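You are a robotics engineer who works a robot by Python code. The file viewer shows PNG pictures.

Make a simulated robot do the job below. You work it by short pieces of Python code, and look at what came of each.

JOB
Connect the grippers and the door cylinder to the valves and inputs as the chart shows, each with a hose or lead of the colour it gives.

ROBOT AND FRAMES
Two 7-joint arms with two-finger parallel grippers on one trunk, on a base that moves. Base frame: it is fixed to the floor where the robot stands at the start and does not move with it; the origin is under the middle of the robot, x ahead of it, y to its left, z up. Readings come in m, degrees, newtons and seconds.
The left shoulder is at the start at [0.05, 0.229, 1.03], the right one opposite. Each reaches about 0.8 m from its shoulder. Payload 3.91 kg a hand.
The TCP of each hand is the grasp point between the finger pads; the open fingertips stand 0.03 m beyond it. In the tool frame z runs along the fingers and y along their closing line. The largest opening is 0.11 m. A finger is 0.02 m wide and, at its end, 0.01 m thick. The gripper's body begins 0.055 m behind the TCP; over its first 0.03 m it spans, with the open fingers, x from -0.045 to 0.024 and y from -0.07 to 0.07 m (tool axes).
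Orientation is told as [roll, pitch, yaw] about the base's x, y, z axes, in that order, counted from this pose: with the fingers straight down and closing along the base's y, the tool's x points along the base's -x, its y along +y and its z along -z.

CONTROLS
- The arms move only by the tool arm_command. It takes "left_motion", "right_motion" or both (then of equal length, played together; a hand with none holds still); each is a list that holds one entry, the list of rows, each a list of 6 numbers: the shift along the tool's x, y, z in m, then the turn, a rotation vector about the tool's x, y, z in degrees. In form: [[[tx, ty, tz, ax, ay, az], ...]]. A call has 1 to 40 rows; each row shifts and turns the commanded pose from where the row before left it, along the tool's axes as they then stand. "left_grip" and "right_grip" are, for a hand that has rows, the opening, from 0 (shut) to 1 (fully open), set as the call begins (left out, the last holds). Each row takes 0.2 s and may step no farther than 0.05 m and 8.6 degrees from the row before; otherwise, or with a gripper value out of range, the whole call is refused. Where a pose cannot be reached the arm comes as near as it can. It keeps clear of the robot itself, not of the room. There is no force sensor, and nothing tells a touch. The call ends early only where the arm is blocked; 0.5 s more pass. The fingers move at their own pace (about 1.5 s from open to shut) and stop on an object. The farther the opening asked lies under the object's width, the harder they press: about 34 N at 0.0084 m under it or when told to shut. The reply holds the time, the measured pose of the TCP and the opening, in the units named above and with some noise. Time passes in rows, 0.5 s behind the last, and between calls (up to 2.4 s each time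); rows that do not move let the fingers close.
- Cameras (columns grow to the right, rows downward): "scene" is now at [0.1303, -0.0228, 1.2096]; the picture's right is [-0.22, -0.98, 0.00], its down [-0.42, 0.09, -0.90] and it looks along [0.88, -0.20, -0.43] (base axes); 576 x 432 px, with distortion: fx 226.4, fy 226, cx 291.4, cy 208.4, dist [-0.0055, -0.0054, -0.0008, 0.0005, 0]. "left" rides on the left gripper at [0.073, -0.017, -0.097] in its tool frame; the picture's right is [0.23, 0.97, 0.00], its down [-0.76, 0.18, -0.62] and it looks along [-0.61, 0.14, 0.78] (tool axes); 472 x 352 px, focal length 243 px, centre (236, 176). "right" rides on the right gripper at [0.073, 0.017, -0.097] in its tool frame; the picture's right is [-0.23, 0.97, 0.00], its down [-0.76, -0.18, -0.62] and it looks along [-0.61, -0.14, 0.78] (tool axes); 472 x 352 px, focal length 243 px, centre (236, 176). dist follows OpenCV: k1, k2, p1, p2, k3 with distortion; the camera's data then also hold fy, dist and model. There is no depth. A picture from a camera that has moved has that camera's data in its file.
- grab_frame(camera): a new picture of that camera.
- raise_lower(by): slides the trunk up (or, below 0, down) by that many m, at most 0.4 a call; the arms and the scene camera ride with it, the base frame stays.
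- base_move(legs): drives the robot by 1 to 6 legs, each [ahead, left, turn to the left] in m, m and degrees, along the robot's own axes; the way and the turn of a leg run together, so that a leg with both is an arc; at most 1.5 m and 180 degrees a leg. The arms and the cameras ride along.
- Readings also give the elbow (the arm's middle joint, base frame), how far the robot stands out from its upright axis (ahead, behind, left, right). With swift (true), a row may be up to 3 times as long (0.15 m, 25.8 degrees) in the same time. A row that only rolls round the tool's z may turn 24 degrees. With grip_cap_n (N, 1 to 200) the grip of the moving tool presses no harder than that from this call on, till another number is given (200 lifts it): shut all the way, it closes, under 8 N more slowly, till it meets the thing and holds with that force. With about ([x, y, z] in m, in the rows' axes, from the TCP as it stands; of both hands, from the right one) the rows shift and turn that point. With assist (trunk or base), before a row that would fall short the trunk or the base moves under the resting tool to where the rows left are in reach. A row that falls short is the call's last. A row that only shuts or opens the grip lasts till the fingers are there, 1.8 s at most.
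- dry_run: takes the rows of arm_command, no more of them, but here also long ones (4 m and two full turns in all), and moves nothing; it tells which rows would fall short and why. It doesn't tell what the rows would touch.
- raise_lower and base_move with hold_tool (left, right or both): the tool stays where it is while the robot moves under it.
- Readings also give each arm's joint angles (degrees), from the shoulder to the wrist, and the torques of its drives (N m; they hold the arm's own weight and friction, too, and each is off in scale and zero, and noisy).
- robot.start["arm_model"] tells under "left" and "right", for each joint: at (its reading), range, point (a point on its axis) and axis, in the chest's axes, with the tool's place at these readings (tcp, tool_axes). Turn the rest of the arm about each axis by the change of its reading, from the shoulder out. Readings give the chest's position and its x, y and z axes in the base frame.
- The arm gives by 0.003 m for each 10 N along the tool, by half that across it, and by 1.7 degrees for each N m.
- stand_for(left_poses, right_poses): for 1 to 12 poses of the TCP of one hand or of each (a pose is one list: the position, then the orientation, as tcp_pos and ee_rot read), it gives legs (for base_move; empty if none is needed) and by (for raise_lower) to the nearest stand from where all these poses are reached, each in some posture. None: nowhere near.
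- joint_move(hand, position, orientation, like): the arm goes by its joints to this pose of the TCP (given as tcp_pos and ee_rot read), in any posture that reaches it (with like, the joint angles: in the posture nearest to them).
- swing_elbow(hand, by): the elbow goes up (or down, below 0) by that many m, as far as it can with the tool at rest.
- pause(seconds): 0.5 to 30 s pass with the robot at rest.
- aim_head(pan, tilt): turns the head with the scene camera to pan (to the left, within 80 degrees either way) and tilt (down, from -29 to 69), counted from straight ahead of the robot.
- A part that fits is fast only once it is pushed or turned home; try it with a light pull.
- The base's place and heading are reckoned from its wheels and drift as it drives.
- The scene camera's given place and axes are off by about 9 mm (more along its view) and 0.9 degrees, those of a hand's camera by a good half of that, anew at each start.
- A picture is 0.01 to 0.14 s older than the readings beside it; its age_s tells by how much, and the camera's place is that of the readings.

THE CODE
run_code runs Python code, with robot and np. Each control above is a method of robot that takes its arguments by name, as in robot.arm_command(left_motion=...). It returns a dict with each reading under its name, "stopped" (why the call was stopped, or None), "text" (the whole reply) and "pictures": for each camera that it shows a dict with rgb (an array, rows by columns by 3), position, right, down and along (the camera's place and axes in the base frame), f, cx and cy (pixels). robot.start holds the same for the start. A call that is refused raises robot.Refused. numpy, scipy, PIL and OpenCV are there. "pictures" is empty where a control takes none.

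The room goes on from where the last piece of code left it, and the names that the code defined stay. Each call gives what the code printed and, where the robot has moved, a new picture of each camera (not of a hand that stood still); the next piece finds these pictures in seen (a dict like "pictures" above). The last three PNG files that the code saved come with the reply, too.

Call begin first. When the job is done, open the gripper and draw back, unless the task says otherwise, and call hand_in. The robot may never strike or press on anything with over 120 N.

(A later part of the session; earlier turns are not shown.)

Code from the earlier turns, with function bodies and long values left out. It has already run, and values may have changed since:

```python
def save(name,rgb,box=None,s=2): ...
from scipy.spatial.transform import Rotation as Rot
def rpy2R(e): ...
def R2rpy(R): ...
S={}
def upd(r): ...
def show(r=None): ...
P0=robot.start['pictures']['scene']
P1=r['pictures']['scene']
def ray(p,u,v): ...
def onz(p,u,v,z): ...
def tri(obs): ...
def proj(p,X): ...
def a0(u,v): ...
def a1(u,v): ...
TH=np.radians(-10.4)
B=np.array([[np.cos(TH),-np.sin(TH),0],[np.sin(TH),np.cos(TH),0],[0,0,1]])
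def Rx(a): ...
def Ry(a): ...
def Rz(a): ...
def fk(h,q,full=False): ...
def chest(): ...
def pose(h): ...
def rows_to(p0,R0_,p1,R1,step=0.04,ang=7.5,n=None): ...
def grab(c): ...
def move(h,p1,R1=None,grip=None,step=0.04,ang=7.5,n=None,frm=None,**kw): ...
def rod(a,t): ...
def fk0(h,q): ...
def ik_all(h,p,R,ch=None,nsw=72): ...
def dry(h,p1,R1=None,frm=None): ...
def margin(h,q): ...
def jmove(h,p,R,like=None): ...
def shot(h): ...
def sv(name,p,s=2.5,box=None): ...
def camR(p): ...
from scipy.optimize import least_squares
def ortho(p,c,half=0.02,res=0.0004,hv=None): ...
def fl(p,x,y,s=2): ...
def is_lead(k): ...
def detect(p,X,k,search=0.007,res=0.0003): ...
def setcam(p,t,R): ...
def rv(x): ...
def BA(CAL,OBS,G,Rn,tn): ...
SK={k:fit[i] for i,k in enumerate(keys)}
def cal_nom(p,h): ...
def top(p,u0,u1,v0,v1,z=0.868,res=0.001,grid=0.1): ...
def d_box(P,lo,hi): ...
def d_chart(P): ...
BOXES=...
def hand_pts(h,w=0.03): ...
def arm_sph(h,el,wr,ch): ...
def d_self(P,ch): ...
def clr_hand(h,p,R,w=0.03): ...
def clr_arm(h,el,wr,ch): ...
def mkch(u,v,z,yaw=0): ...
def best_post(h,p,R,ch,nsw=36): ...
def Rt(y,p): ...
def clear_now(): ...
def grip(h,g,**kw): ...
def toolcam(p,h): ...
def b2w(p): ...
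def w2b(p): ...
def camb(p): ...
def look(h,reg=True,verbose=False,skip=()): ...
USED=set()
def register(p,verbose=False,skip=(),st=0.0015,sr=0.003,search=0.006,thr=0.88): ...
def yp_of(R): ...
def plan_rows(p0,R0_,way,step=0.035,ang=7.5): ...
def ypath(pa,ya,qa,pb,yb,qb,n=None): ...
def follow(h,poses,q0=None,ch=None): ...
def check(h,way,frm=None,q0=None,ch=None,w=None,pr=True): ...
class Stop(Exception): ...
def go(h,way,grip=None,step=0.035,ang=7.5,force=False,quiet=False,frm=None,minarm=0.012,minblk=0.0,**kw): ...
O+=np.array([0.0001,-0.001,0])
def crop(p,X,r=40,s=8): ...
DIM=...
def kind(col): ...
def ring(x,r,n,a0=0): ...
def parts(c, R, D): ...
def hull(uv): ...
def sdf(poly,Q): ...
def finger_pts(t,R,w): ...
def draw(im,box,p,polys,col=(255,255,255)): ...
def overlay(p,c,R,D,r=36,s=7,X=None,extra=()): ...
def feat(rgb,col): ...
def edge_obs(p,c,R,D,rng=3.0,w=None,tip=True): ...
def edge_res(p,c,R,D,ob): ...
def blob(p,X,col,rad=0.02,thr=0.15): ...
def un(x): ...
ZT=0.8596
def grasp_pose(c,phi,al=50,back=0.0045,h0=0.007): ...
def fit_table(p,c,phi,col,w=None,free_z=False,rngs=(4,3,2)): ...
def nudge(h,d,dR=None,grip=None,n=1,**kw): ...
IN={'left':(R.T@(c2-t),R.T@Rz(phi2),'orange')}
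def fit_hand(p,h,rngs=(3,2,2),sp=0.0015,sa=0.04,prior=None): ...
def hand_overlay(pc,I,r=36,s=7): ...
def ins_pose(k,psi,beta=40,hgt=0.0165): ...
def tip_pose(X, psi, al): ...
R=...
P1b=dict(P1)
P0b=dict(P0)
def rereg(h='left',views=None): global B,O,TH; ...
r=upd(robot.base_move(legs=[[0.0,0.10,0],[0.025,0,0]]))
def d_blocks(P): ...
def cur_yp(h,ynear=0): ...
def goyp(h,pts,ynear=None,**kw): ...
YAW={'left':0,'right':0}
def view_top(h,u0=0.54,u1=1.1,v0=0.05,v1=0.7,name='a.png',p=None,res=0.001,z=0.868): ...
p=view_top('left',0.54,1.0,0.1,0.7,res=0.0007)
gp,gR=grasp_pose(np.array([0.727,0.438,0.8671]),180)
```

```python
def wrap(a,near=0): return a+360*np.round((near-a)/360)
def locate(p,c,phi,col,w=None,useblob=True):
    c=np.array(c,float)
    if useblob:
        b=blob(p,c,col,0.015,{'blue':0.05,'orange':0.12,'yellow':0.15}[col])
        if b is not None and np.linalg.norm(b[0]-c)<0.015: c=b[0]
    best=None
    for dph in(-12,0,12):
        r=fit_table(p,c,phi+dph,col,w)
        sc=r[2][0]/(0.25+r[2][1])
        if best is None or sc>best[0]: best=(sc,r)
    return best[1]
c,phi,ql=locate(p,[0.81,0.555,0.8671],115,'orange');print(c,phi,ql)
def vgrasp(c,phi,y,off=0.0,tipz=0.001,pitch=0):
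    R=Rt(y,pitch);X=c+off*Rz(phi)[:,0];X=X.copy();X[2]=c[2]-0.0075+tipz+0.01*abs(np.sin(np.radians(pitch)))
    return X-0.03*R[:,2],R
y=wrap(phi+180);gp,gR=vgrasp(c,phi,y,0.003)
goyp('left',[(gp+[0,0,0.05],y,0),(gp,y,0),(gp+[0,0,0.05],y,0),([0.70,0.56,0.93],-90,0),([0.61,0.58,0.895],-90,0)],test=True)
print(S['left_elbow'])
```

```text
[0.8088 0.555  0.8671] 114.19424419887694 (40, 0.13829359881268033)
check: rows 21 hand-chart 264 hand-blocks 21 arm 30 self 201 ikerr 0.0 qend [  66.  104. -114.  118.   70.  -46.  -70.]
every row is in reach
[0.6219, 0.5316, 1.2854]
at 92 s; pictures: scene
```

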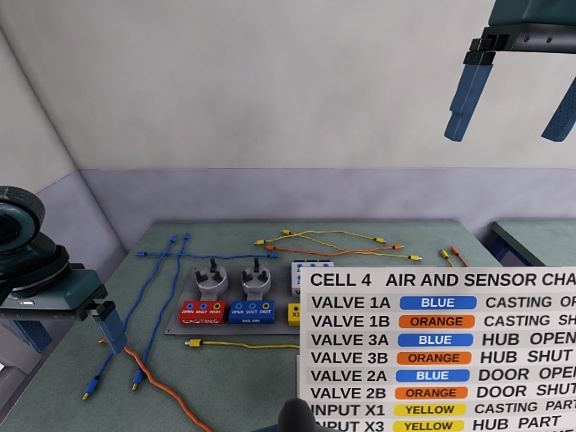

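```python
goyp('left',[(gp+[0,0,0.03],y,0)],grip=0.3)
V=look('left');c,phi,ql=locate(V,c,phi,'orange',S['left_gripper_width']);print(c,phi,ql)
gp,gR=vgrasp(c,phi,y,0.003);nudge('left',gp-V['tool'][0],n=2)
print(grip('left',0))
goyp('left',[(gp+[0,0,0.04],y,0),([0.71,0.585,0.93],-85,0),([0.615,0.60,0.905],-90,0)])
nudge('left',np.array([0.615,0.60,0.8915])-pose('left')[0])
grip('left',0.3)
goyp('left',[([0.62,0.58,0.96],-90,0),([0.70,0.42,1.08],0,10)],grip=0.6)
p=view_top('left',0.54,1.0,0.1,0.7,res=0.0007)
```

```text
left at [0.806 0.558 0.919] err [-1.2  0.7 -1.8] deg 0.3 w 0.0327 q [ 71  76 -99  93  84 -62 -47] clr h 264 51 a 35
[0.8097 0.5547 0.8671] 113.34899179774476 (110, 0.21514188253299693)
0.014
left at [0.615 0.602 0.906] err [-0.   1.9  0.8] deg 0.4 w 0.014 q [  68  107 -112  115   75  -49  -77] clr h 417 26 a 30
left at [0.699 0.418 1.083] err [-0.8 -1.9  2.6] deg 0.3 w 0.0663 q [ 84  83 -87 132  95 -95  50] clr h 253 33 a 29
at 103 s; pictures: scene, left, a.png
```

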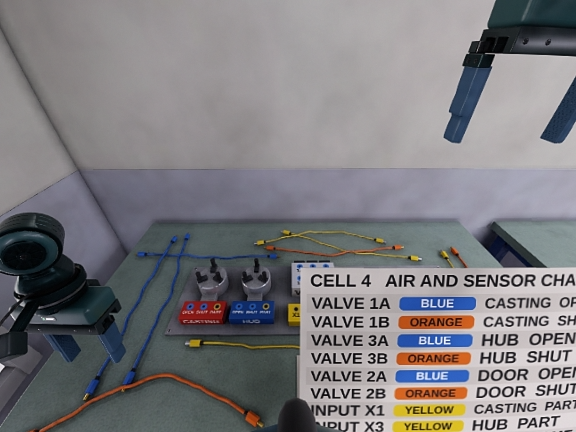

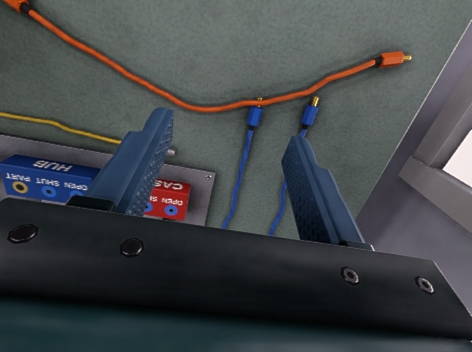

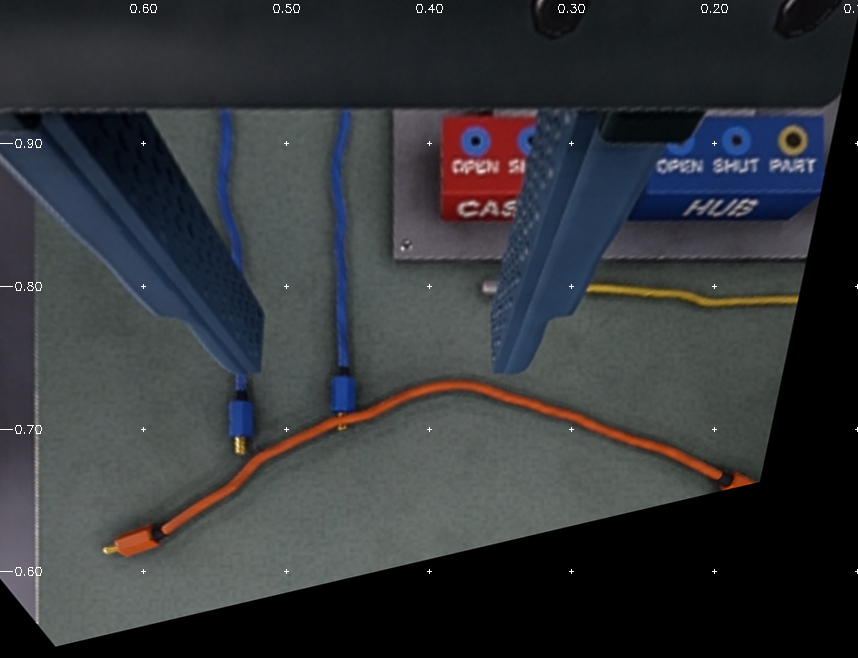

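```python
zt=ZT+0.001+0.03
goyp('left',[([0.76,0.40,0.93],0,0)],grip=0.0)
goyp('left',[([0.76,0.40,zt+0.0005],0,0)])
goyp('left',[([0.65,0.40,zt+0.0005],0,0)],step=0.02)
goyp('left',[([0.66,0.40,0.95],0,0),([0.70,0.42,1.08],0,10)])
grip('left',0.9)
p=view_top('left',0.54,1.0,0.1,0.7,res=0.0007)
```

```text
left at [0.76  0.402 0.929] err [ 0.4  1.8 -1.3] deg 0.3 w 0.0 q [ 69  70 -99 119  69 -69  54] clr h 248 60 a 37
left at [0.76  0.4   0.891] err [0.2 0.4 0.4] deg 0.2 w 0.0 q [  65   66 -101  114   65  -64   54] clr h 264 21 a 60
left at [0.648 0.4   0.891] err [-1.9  0.1  0.4] deg 0.3 w 0.0 q [  56   78 -104  133   49  -62   66] clr h 237 21 a 40
left at [0.702 0.422 1.078] err [ 1.8  1.5 -1.9] deg 0.6 w 0.0 q [ 78  82 -81 131  95 -95  49] clr h 234 51 a 33
at 111 s; pictures: scene, left, a.png
```

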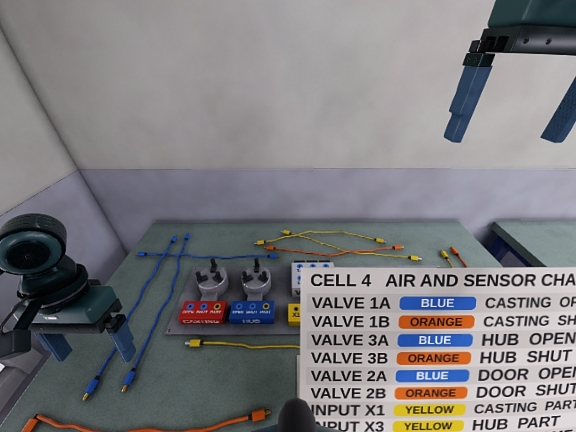

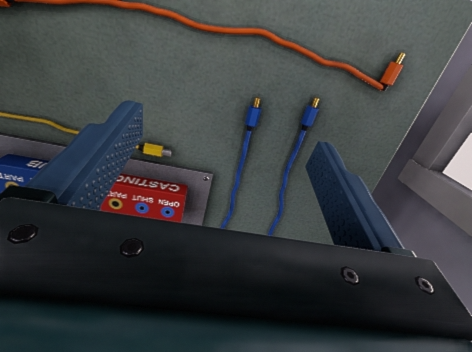

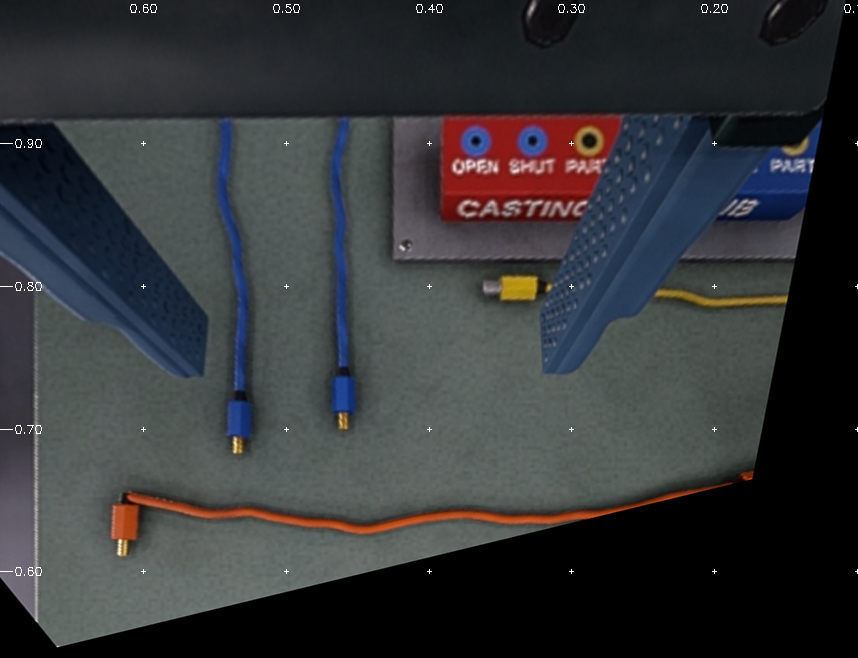

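```python
def pick(h,c,phi,col,al=50,y=None,via=(),back=0.0045,op=0.30,close=True):
    D=DIM[kind(col)];c=np.array(c,float);h0=D['H']-0.0005
    y=wrap(phi+180,YAW[h] if y is None else y)
    gp,gR=grasp_pose(c,phi,al,back,h0)
    goyp(h,list(via)+[(gp+[0,0,0.035],y,al)],grip=0.45,quiet=True)
    V=look(h);c,phi,ql=locate(V,c,phi,col,S[h+'_gripper_width']);print('view1',c,round(phi,1),ql);ims=[overlay(V,c,Rz(phi),D,42,6)]
    try:
        if ql[0]<45 or ql[1]>0.45: raise Stop('poor fit')
        gp,gR=grasp_pose(c,phi,al,back,h0);t,R=V['tool']
        if min(clr_hand(h,gp,gR))<0.002: raise Stop('hand clearance %s'%(clr_hand(h,gp,gR),))
        nudge(h,gp+[0,0,0.007]-t,gR@R.T,grip=op,n=3)
        V=look(h);c,phi,ql=fit_table(V,c,phi,col,S[h+'_gripper_width'],rngs=(3,2));print('view2',c,round(phi,1),ql)
        gp,gR=grasp_pose(c,phi,al,back,h0);t,R=V['tool']
        if ql[0]<45 or np.linalg.norm(gp-t)>0.012: ims.append(overlay(V,c,Rz(phi),D,42,6));raise Stop('moved')
        nudge(h,gp-t,gR@R.T,n=2)
        V=look(h);c,phi,ql=fit_table(V,c,phi,col,S[h+'_gripper_width'],rngs=(3,2));t,R=V['tool'];e=grasp_pose(c,phi,al,back,h0)[0]-t;print('view3 err mm',np.round(e*1e3,1),ql)
        if np.linalg.norm(e)>0.0013 and np.linalg.norm(e)<0.006:
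            nudge(h,e);V=look(h);c,phi,ql=fit_table(V,c,phi,col,S[h+'_gripper_width'],rngs=(3,2));t,R=V['tool'];print('view4 err mm',np.round((grasp_pose(c,phi,al,back,h0)[0]-t)*1e3,1),ql)
        ims.append(overlay(V,c,Rz(phi),D,42,6))
        ct=R.T@(c-t);IN[h]=(ct,R.T@Rz(phi),col)
        if close:
            w=grip(h,0.0);print('width',w)
            d=IN[h][1][:,0].copy();d[1]=0;d/=np.linalg.norm(d);ct[1]=0;ey=np.array([0,-1.,0]);IN[h]=(ct,np.stack([d,ey,np.cross(d,ey)],1),col)
            I,pc=fit_hand(look(h,False),h);ims.append(overlay(pc,I[0],I[1],D,42,6))
    finally:
        save('a.png',np.hstack(ims),None,1);YAW[h]=cur_yp(h,y)[0]
    return c,phi
pick('left',[0.724,0.46,0.8671],180,'blue')
print(IN)
```

```text
view1 [0.7234 0.4594 0.8671] 179.6 (94, 0.16430389757539388)
view2 [0.7232 0.4599 0.867 ] 179.8 (107, 0.23051740226517836)
view3 err mm [-0.2 -0.6 -0.7] (115, 0.21347690377459208)
width 0.0148
in hand shift mm [-0.4 -0.3  0.7] tilt [ 0.8 -2.2] n 44 med 0.29
{'left': (array([-0.0029,  0.    ,  0.0286]), array([[ 0.6436,  0.    ,  0.7653],
       [ 0.    , -1.    ,  0.    ],
       [ 0.7653,  0.    , -0.6436]]), 'blue')}
at 116 s; pictures: scene, left, a.png
```

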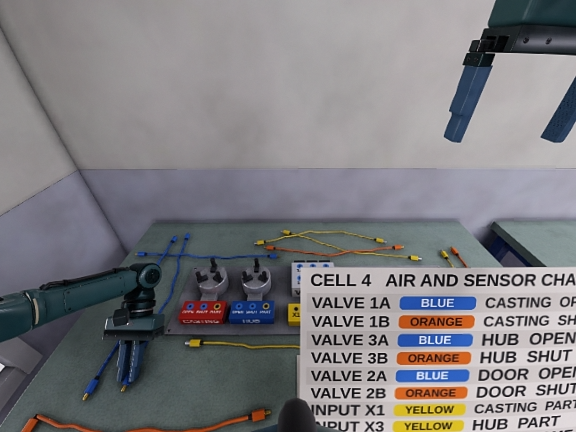

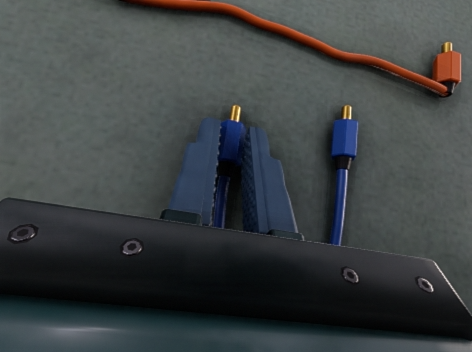

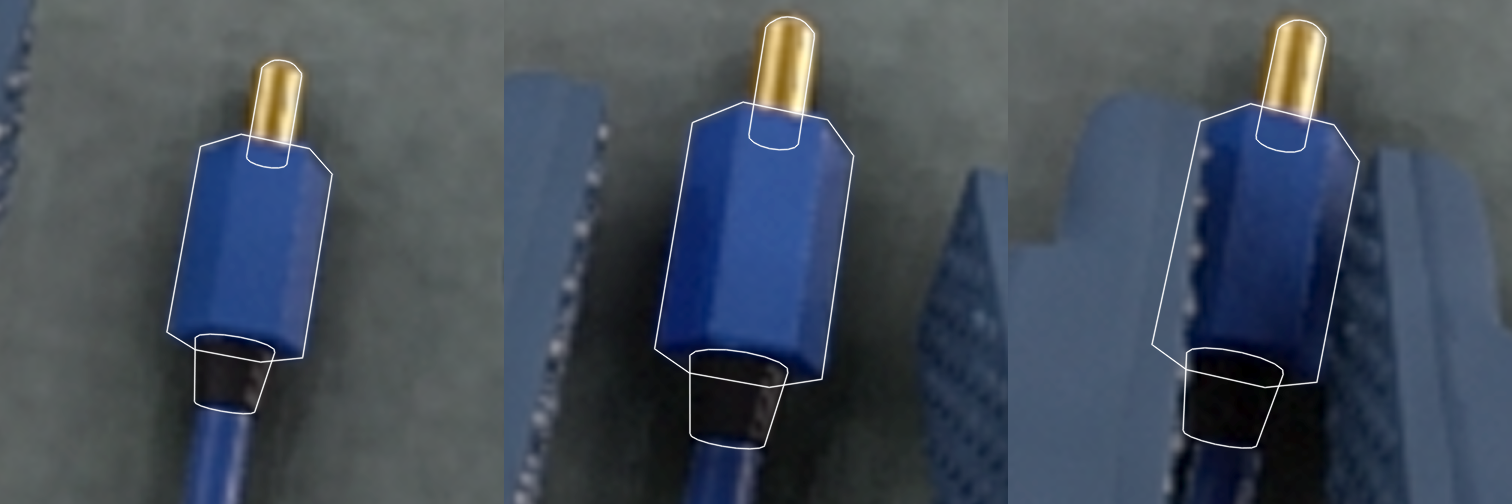

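```python
def scn(name='b.png',box=(0,150,330,432),s=3):
    p=grab('scene');save(name,p['rgb'],box,s);return p
goyp('left',[([0.745,0.46,0.95],0,50),([0.70,0.45,1.05],0,25),([0.68,0.42,1.16],0,0)],step=0.025)
s1=grab('scene')
goyp('left',[([0.67,0.36,1.26],0,-15)],step=0.02)
s2=grab('scene')
save('a.png',np.hstack([s1['rgb'][100:,:300],s2['rgb'][100:,:300]]),None,2.4)
```

```text
left at [0.679 0.418 1.16 ] err [-0.6 -1.8  0.2] deg 0.1 w 0.0148 q [  90   89  -73  141  104 -101   52] clr h 258 34 a 31
left at [0.672 0.359 1.261] err [ 2.1 -0.6  0.7] deg 0.2 w 0.0148 q [ 109   75  -61  143  118 -108   73] clr h 231 251 a 32
at 122 s; pictures: scene, left, a.png
```

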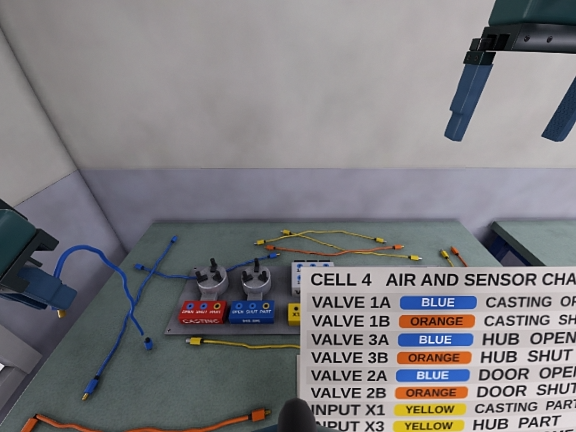

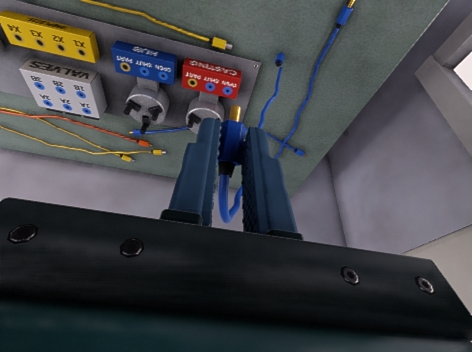

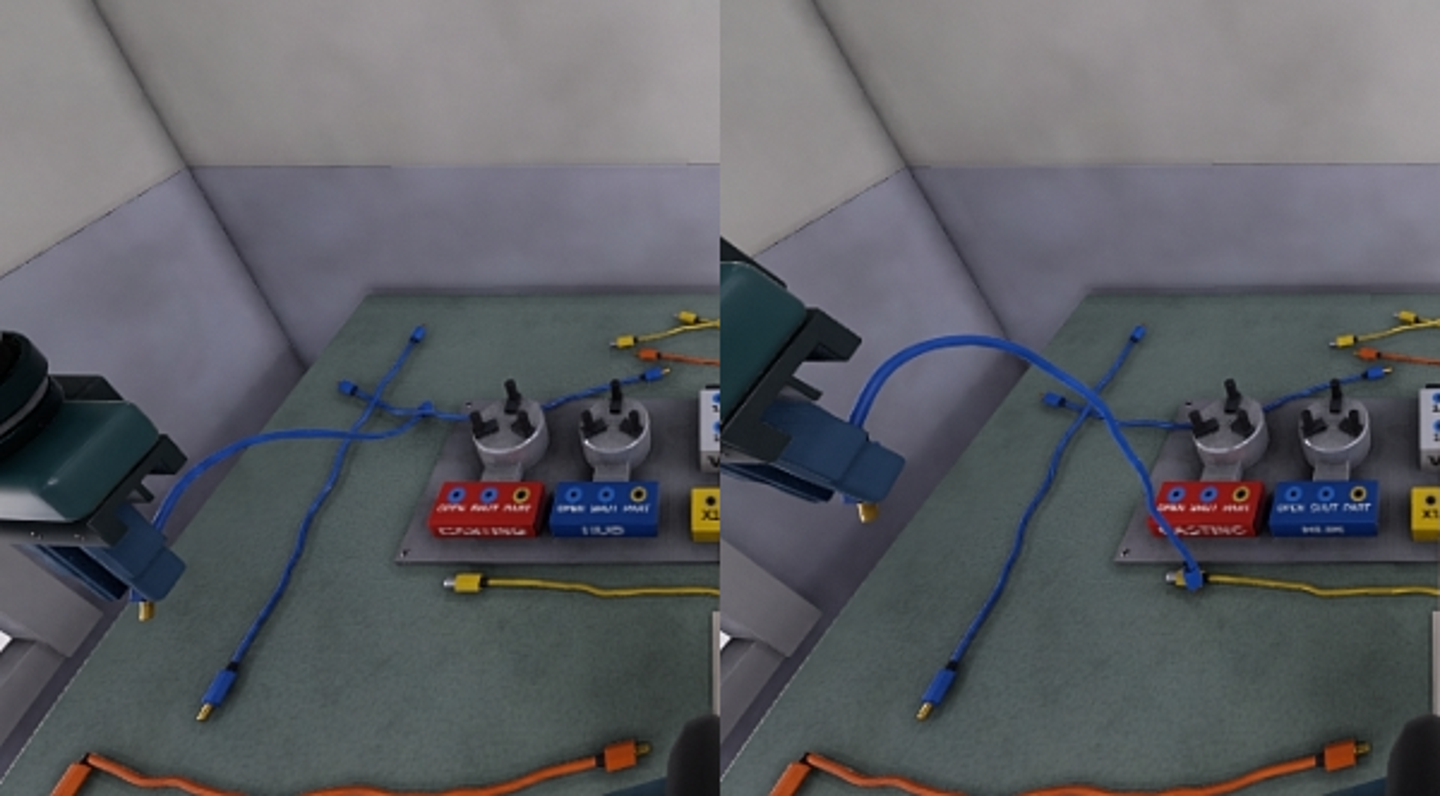

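```python
goyp('left',[([0.67,0.38,1.24],45,30)],step=0.02)
upd(robot.pause(seconds=3))
s1=grab('scene');V=look('left')
goyp('left',[([0.67,0.37,1.15],45,30)],step=0.012)
s2=grab('scene')
save('a.png',np.hstack([s1['rgb'][100:,:300],s2['rgb'][100:,:300]]),None,2.4)
```

```text
left at [0.668 0.382 1.238] err [-2.   2.3 -1.6] deg 0.5 w 0.0148 q [  97   82  -72  124  137 -107  100] clr h 231 238 a 37
left at [0.668 0.368 1.152] err [-2.1 -2.4  1.7] deg 0.4 w 0.0148 q [ 86  84 -78 130 125 -95  94] clr h 238 239 a 34
at 135 s; pictures: scene, left, a.png
```

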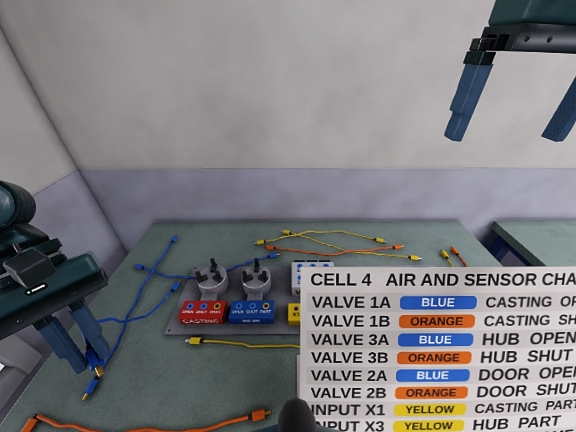

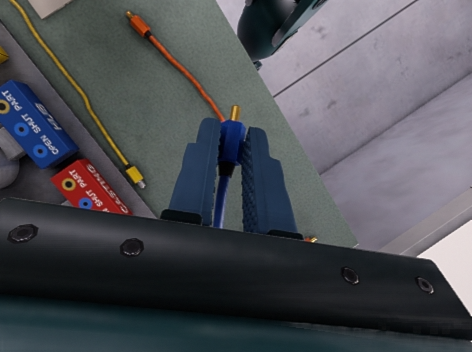

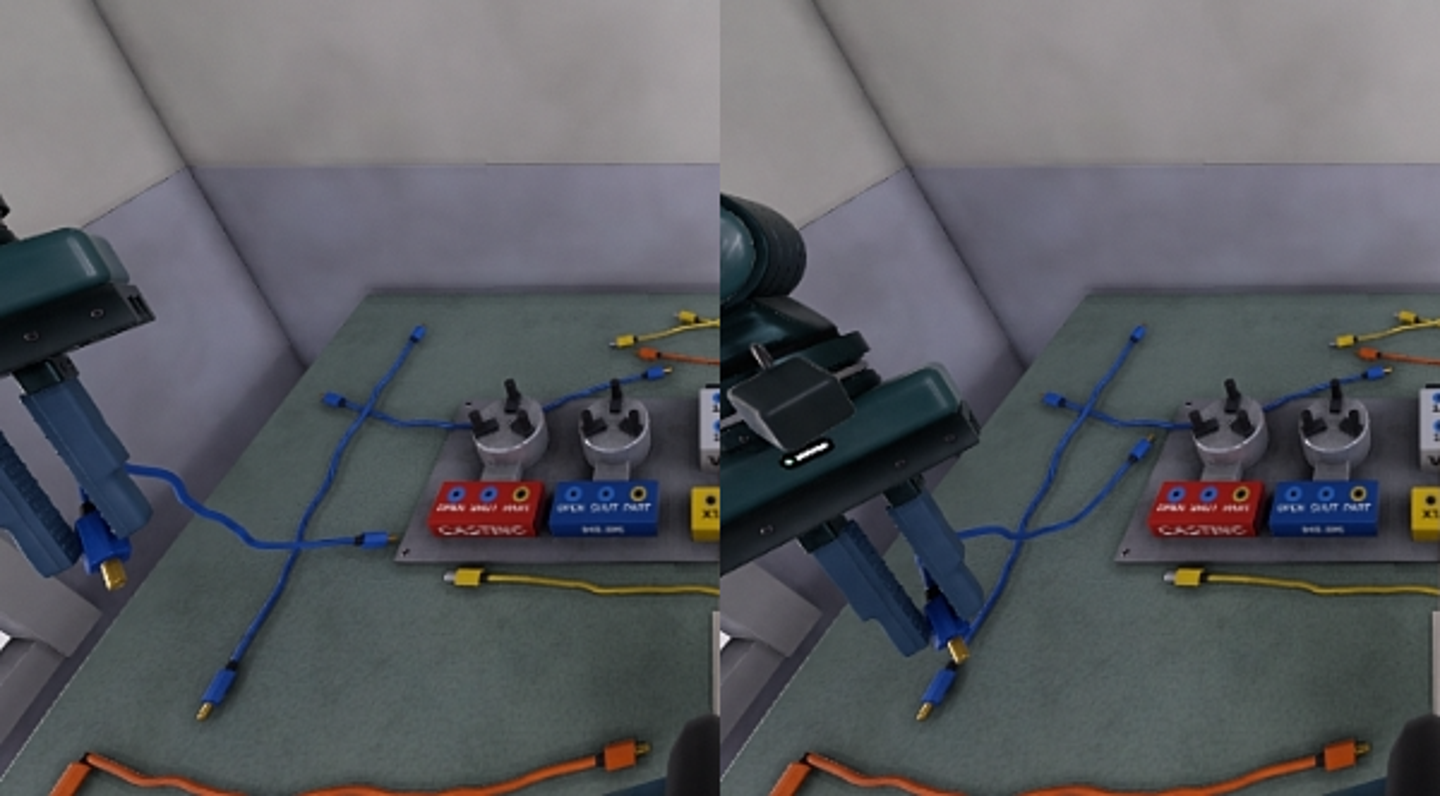

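```python
def fit_hand(p,h,rngs=(3,2,2),sp=0.0015,sa=0.03,prior=None):
    ct,Rt_,col=prior or IN[h];D=DIM[kind(col)];pc=toolcam(p,h);pc['tool']=(np.zeros(3),np.eye(3));w=S[h+'_gripper_width']-0.001
    x=np.zeros(5)
    def un(x): return ct+x[:3],rv([0,x[3],0])@Rt_@rv([0,0,x[4]])
    for rng in rngs:
        ob=edge_obs(pc,*un(x),D,rng,w)
        s=least_squares(lambda x:np.concatenate([edge_res(pc,*un(x),D,ob)/0.6,[x[0]/sp,x[1]/0.0004,x[2]/sp,x[3]/sa,x[4]/0.001]]),x,loss='soft_l1',f_scale=1.0,x_scale=1e-3);x=s.x
    c,R=un(x);tp=lambda c,R:c+R[:,0]*(D['Lb']/2+D['Lt']);d=tp(c,R)-tp(ct,Rt_)
    print('in hand: tip shift mm',np.round(d*1e3,1),'tilt %.1f'%np.degrees(x[3]),'n',len(ob),'med %.2f'%(np.median(np.abs(s.fun))*0.6))
    return (c,R,col),pc
def tip_local(h):
    ct,Rt_,col=IN[h];D=DIM[kind(col)];return ct+Rt_[:,0]*(D['Lb']/2+D['Lt']+0.0006)
def beta(h): d=IN[h][1][:,0];return np.degrees(np.arctan2(d[0],d[2]))
def hov_pose(h,k,psi,hgt,off=(0,0)):
    R=Rt(psi,-beta(h));return SK[k]+[off[0],off[1],hgt]-R@tip_local(h),R
hp,hR=hov_pose('left','H_OPEN',25,0.06)
goyp('left',[([0.74,0.30,1.10],35,-10),(hp+[-0.03,0,0.03],25,-40),(hp,25,-beta('left'))],step=0.02)
V=look('left',verbose=True);I,pc=fit_hand(V,'left')
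save('a.png',hand_overlay(pc,I),None,1);scn('b.png',(60,170,330,400),3.5)
```

```text
left at [0.86  0.234 1.002] err [ 0.1  2.1 -0.5] deg 0.4 w 0.0148 q [  81   31 -107  118   37  -94  120] clr h 44 62 a 39
reg ['C_OPEN', 'C_SHUT', 'C_PART', 'H_OPEN'] err [0.05 0.02 0.05 0.03] dt mm [0.6 0.4 0.8] dr [-0.02 -0.03 -0.  ]
in hand: tip shift mm [ 0.2 -0.4 -0.1] tilt 1.9 n 45 med 0.16
at 140 s; pictures: scene, left, a.png, b.png
```

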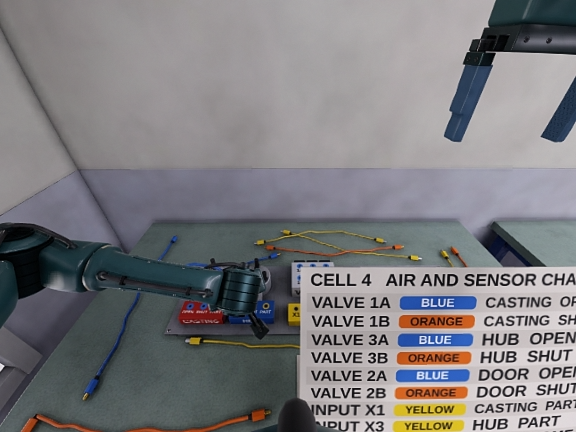

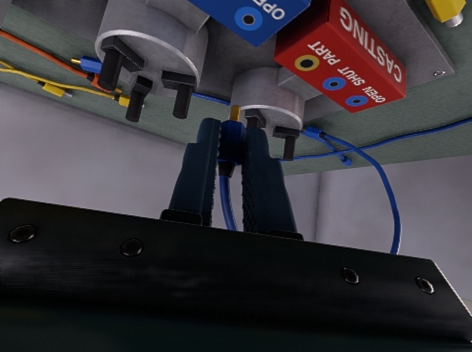

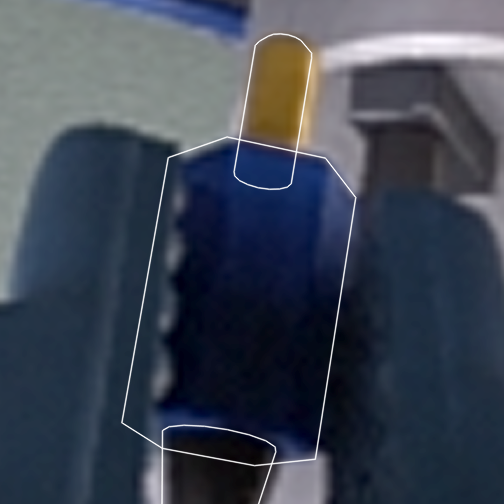

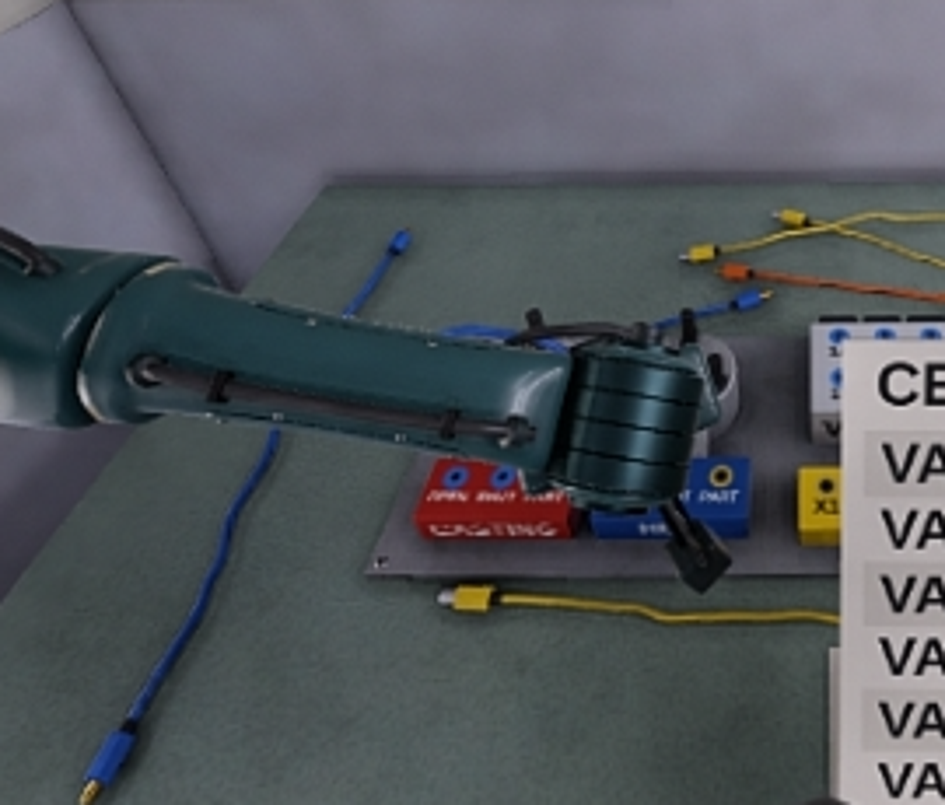

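```python
def tip_now(V,h): t,R=V['tool'];return t+R@tip_local(h),R@IN[h][1][:,0]
def sock_overlay(V,h,k,r=42,s=6):
    ct,Rt_,col=IN[h];t,R=V['tool'];D=DIM[kind(col)];X=SK[k]+[0,0,0.008]
    im,box=crop(V,X,r,s);im=np.clip(255*(im/255.)**0.75,0,255).astype(np.uint8)
    a=np.linspace(0,2*np.pi,24);draw(im,box,V,[SK[k]+0.009*np.stack([np.cos(a),np.sin(a),0*a],1)],(0,255,0))
    draw(im,box,V,parts(t+R@ct,R@Rt_,D)[1:2]);return im[::-1,::-1]
def align(h,k,hgt,tol=0.0004,n=4,off=(0,0)):
    for i in range(n):
        V=look(h);T,d=tip_now(V,h);e=SK[k]+[off[0],off[1],hgt]-T
        tilt=np.cross(d,[0,0,-1.]);print(' align',k,'nreg',V['nreg'],k in [o[0] for o in V.get('ob',[])],'e mm',np.round(e*1e3,1),'tilt %.1f'%np.degrees(np.linalg.norm(tilt)))
        if np.linalg.norm(e[:2])<tol and abs(e[2])<0.001 and np.linalg.norm(tilt)<0.02: break
        if i==n-1: break
        dR=rv(tilt) if np.linalg.norm(tilt)>0.012 else np.eye(3);t=V['tool'][0]
        nudge(h,e+(T-t)-dR@(T-t),dR,n=2 if np.linalg.norm(e)>0.01 else 1)
    return V
V=align('left','H_OPEN',0.02,tol=0.001,n=2)
V=align('left','H_OPEN',0.004)
I,pc=fit_hand(V,'left')
save('a.png',np.hstack([sock_overlay(V,'left','H_OPEN'),hand_overlay(pc,I)]),None,1)
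```

```text
align H_OPEN nreg 4 True e mm [ -1.4  -2.3 -39.7] tilt 0.3
 align H_OPEN nreg 4 True e mm [ 0.5  1.  -0.1] tilt 0.3
 align H_OPEN nreg 4 True e mm [  0.5   1.  -16.1] tilt 0.3
 align H_OPEN nreg 5 True e mm [-1.2 -0.1 -0.6] tilt 0.3
 align H_OPEN nreg 4 True e mm [-0.1 -0.7  0.6] tilt 0.3
 align H_OPEN nreg 5 True e mm [ 0.1  0.3 -0.3] tilt 0.3
in hand: tip shift mm [-0.1 -0.3  0.4] tilt 1.5 n 44 med 0.25
at 143 s; pictures: scene, left, a.png
```

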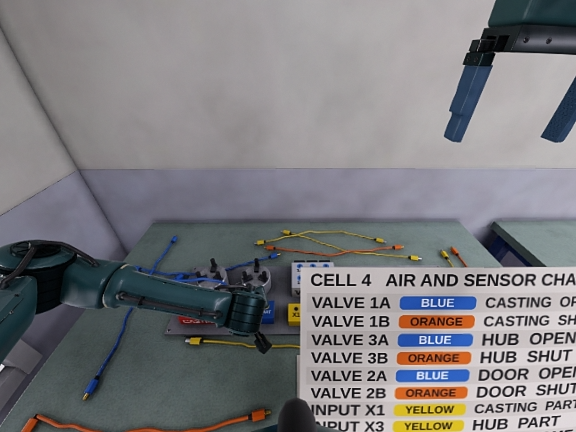

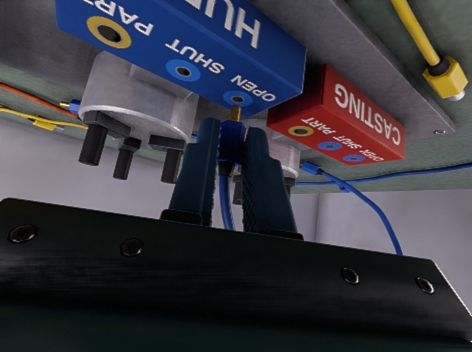

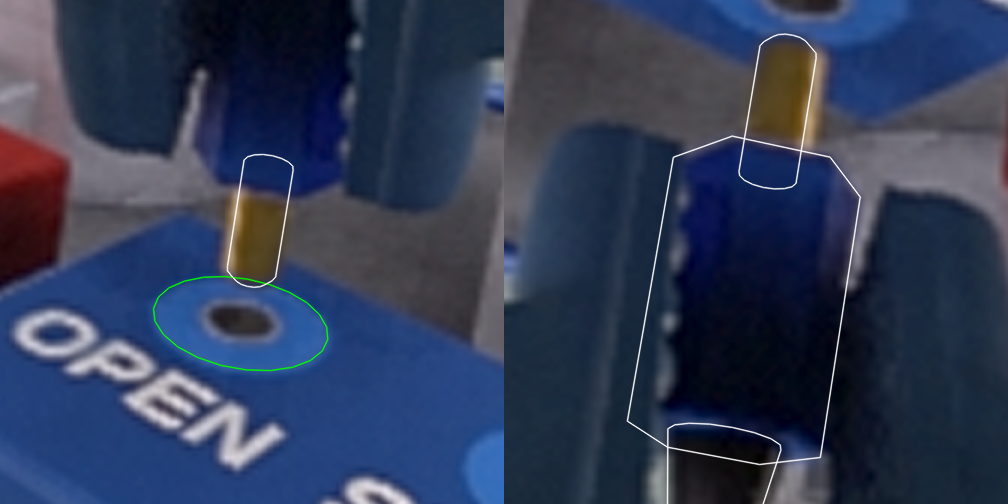

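```python
ims=[];cmd=0.0043
for dz in (0.004,0.003,0.003):
    nudge('left',[0,0,-dz]);cmd-=dz
    V=look('left',skip=('H_OPEN',));T,d=tip_now(V,'left')
    print('cmd %.1f'%(cmd*1e3),'tip',np.round((T-SK['H_OPEN'])*1e3,1),'nreg',V['nreg'],'read',np.round((V['tool_read'][0]-V['tool'][0])*1e3,1),S['left_joint torques'],S['left_gripper_width'])
    ims.append(sock_overlay(V,'left','H_OPEN'))
save('a.png',np.hstack(ims),None,1)
```

```text
cmd 0.3 tip [-0.1 -0.5  0.2] nreg 3 read [0.5 0.7 0. ] [11.89, -0.06, 5.33, 1.34, -0.68, -0.33, 0.01] 0.0148
cmd -2.7 tip [-0.3 -0.2 -2.5] nreg 3 read [-0.1  1.  -0.7] [11.59, -0.88, 5.31, 1.42, -0.69, -0.21, 0.02] 0.0148
cmd -5.7 tip [-0.3 -0.2 -3.4] nreg 3 read [ 0.5  0.6 -0.5] [11.03, -0.67, 4.61, 1.45, -0.42, -0.03, 0.01] 0.0148
at 144 s; pictures: scene, left, a.png
```

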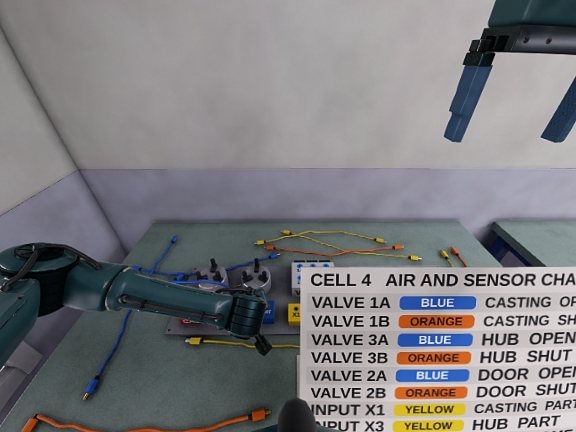

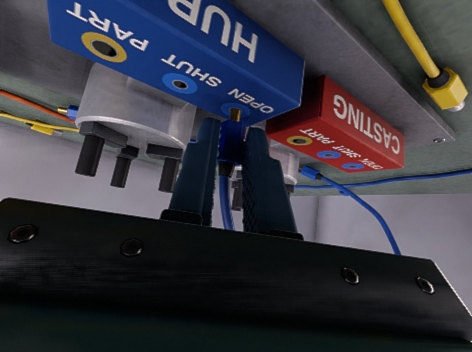

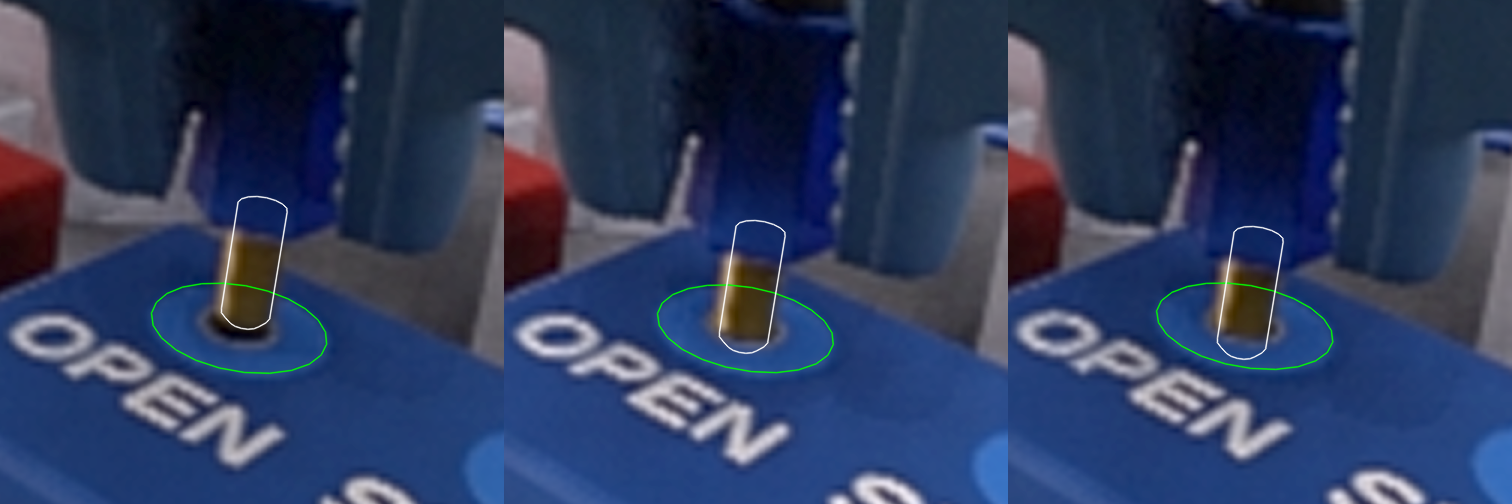

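```python
ims=[]
for dz in (0.003,0.003,0.003):
    nudge('left',[0,0,-dz]);cmd-=dz
    V=look('left',skip=('H_OPEN',));T,d=tip_now(V,'left')
    print('cmd %.1f'%(cmd*1e3),'tip',np.round((T-SK['H_OPEN'])*1e3,1),'nreg',V['nreg'],'read',np.round((V['tool_read'][0]-V['tool'][0])*1e3,1),S['left_joint torques'],S['left_gripper_width'])
    ims.append(sock_overlay(V,'left','H_OPEN'))
save('a.png',np.hstack(ims),None,1)
```

```text
cmd -8.7 tip [-0.3 -0.2 -6.1] nreg 3 read [ 0.3 -0.  -0.3] [10.82, -1.02, 4.76, 2.07, -0.3, 0.3, 0.0] 0.0148
cmd -11.7 tip [-0.3 -0.2 -7.4] nreg 3 read [ 0.3  0.2 -0.7] [9.65, -0.96, 4.25, 0.76, -0.41, 0.8, 0.05] 0.0148
cmd -14.7 tip [-0.3 -0.2 -8.7] nreg 3 read [-0.4 -0.2 -0.5] [8.03, -0.44, 3.07, 0.04, -0.05, 0.99, 0.02] 0.0148
at 147 s; pictures: scene, left, a.png
```

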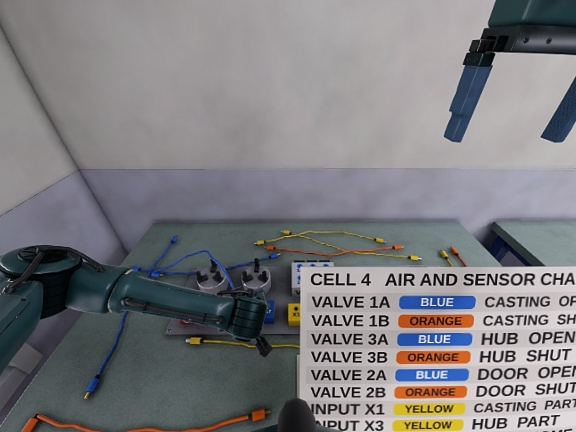

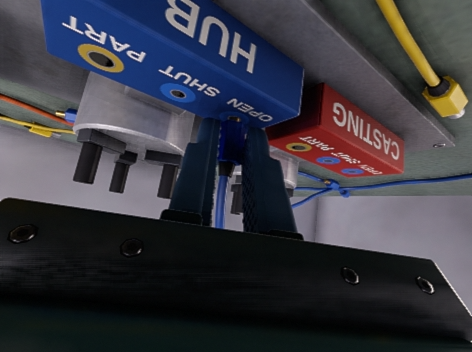

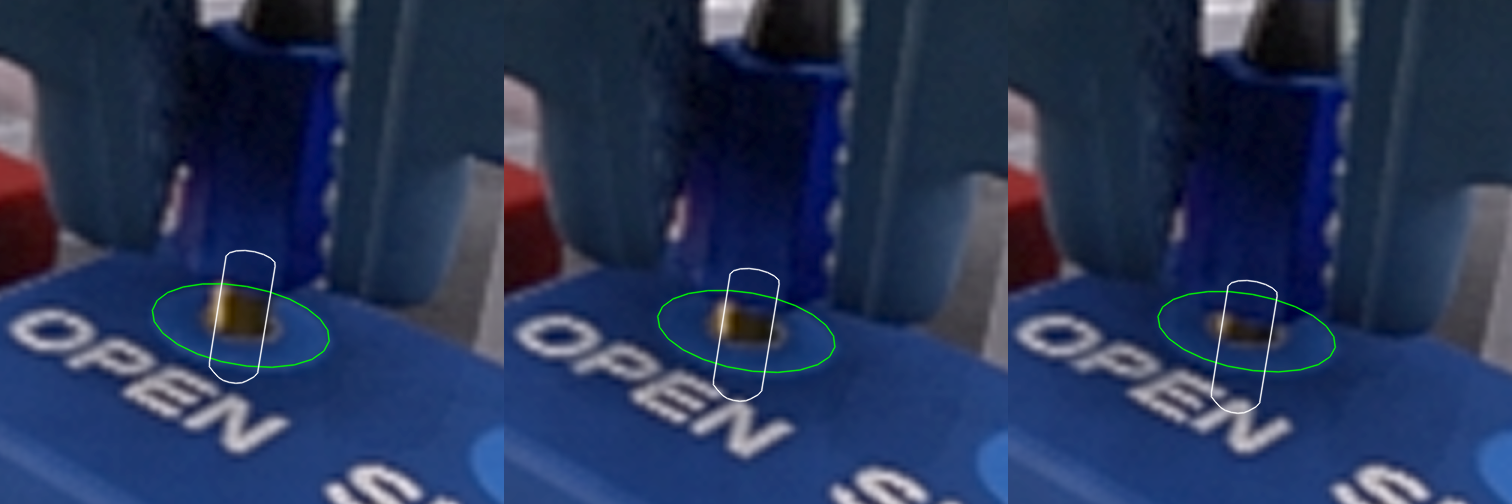

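```python
ims=[]
for dz in (0.003,0.003,0.003):
    nudge('left',[0,0,-dz]);cmd-=dz
    V=look('left',skip=('H_OPEN',));T,d=tip_now(V,'left')
    print('cmd %.1f'%(cmd*1e3),'tip',np.round((T-SK['H_OPEN'])*1e3,1),'d',np.round(np.degrees(d[:2]),1),'nreg',V['nreg'],'read',np.round((V['tool_read'][0]-V['tool'][0])*1e3,1),S['left_joint torques'],S['left_gripper_width'])
    ims.append(sock_overlay(V,'left','H_OPEN'))
save('a.png',np.hstack(ims),None,1)
```

```text
cmd -17.7 tip [ -0.3  -0.2 -12.7] d [0.5 0. ] nreg 3 read [-0.2 -0.3  0.2] [8.51, -0.38, 3.34, 1.26, 0.26, 0.67, 0.0] 0.0148
cmd -20.7 tip [ -0.3  -0.2 -12.7] d [0.7 0.3] nreg 3 read [-0.2  0.1 -0.4] [6.39, -1.5, 2.7, 0.24, 0.49, 1.56, 0.05] 0.0148
cmd -23.7 tip [ -0.1  -0.2 -12.8] d [1.2 0.4] nreg 3 read [ 0.2 -0.1 -0.3] [4.39, -1.72, 0.94, 0.85, 1.32, 2.55, 0.04] 0.0148
at 148 s; pictures: scene, left, a.png
```

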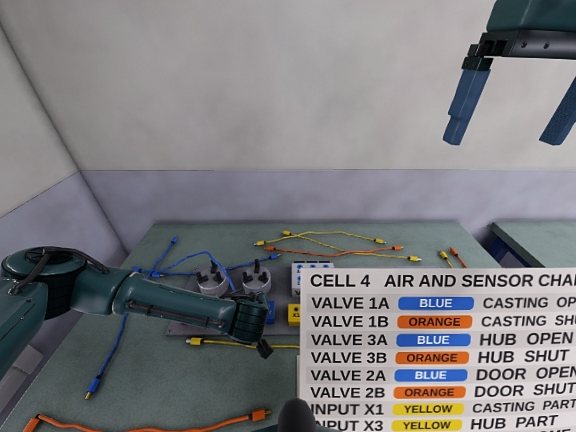

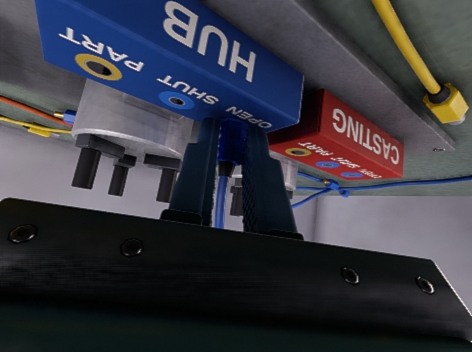

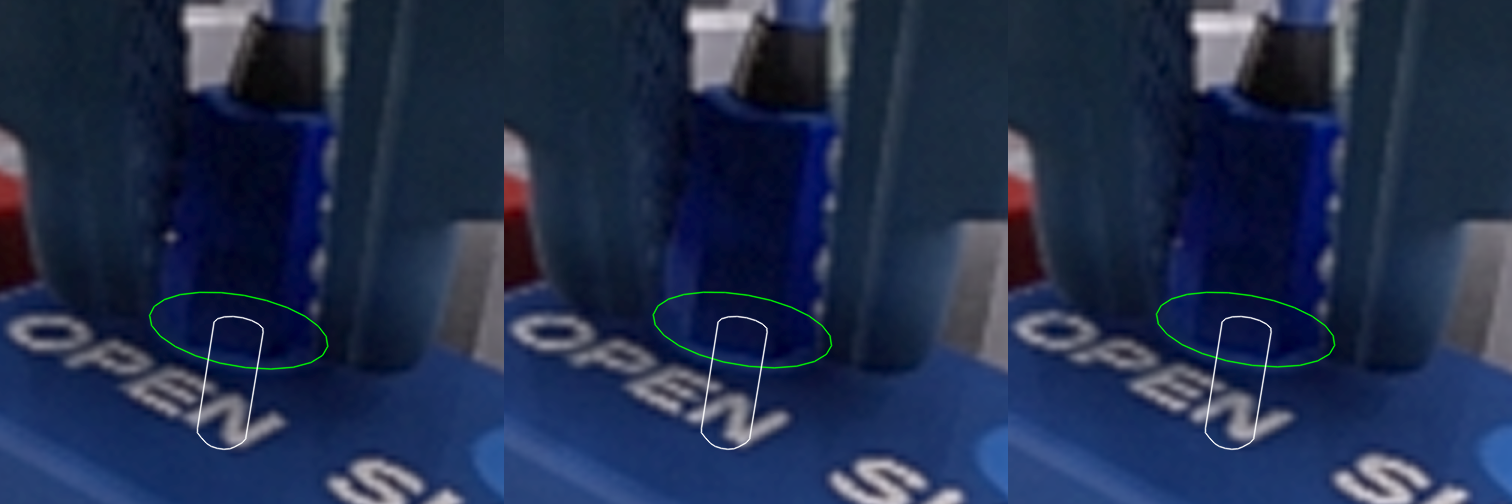

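```python
def rep(h,k):
    V=look(h,skip=(k,));T,d=tip_now(V,h);e=T-SK[k]
    print('  cmd %.1f'%(cmd*1e3),'tip',np.round(e*1e3,1),'nreg',V['nreg'],'tq',S[h+'_joint torques'][0],S[h+'_joint torques'][4:6]);return V,e
for dz in(0.011,0.003,-0.003):
    nudge('left',[0,0,dz]);cmd+=dz;V,e=rep('left','H_OPEN')
print(grip('left',0.25));USED.add('H_OPEN')
V=look('left');i1=sock_overlay(V,'left','H_OPEN')
p,R=pose('left');y,q=cur_yp('left',25)
goyp('left',[(p+Rz(y)@[-0.025,0,0.012],y,q),(p+Rz(y)@[-0.06,0,0.04],y,q)],step=0.015)
V=look('left');sv('b.png',V,2)
goyp('left',[([0.78,0.30,1.08],0,-15)],grip=0.8)
p=view_top('left',0.75,1.25,0.0,0.7,res=0.0007)
```

```text
cmd -12.7 tip [ -0.2  -0.2 -12.7] nreg 3 tq 11.67 [-0.17, 0.23]
  cmd -9.7 tip [ -0.3  -0.3 -12.6] nreg 3 tq 15.5 [-1.26, -0.66]
  cmd -12.7 tip [ -0.3  -0.2 -12.5] nreg 3 tq 13.64 [-1.4, -0.14]
0.0276
left at [0.803 0.206 0.968] err [-3.2 -0.2 -2.9] deg 0.1 w 0.0276 q [  74   24 -110  121   32 -101  129] clr h 19 34 a 22
left at [0.78  0.301 1.081] err [0.4 0.9 1.3] deg 0.2 w 0.0879 q [  97   59 -100  135   74  -81   78] clr h 45 84 a 48
at 154 s; pictures: scene, left, b.png, a.png
```

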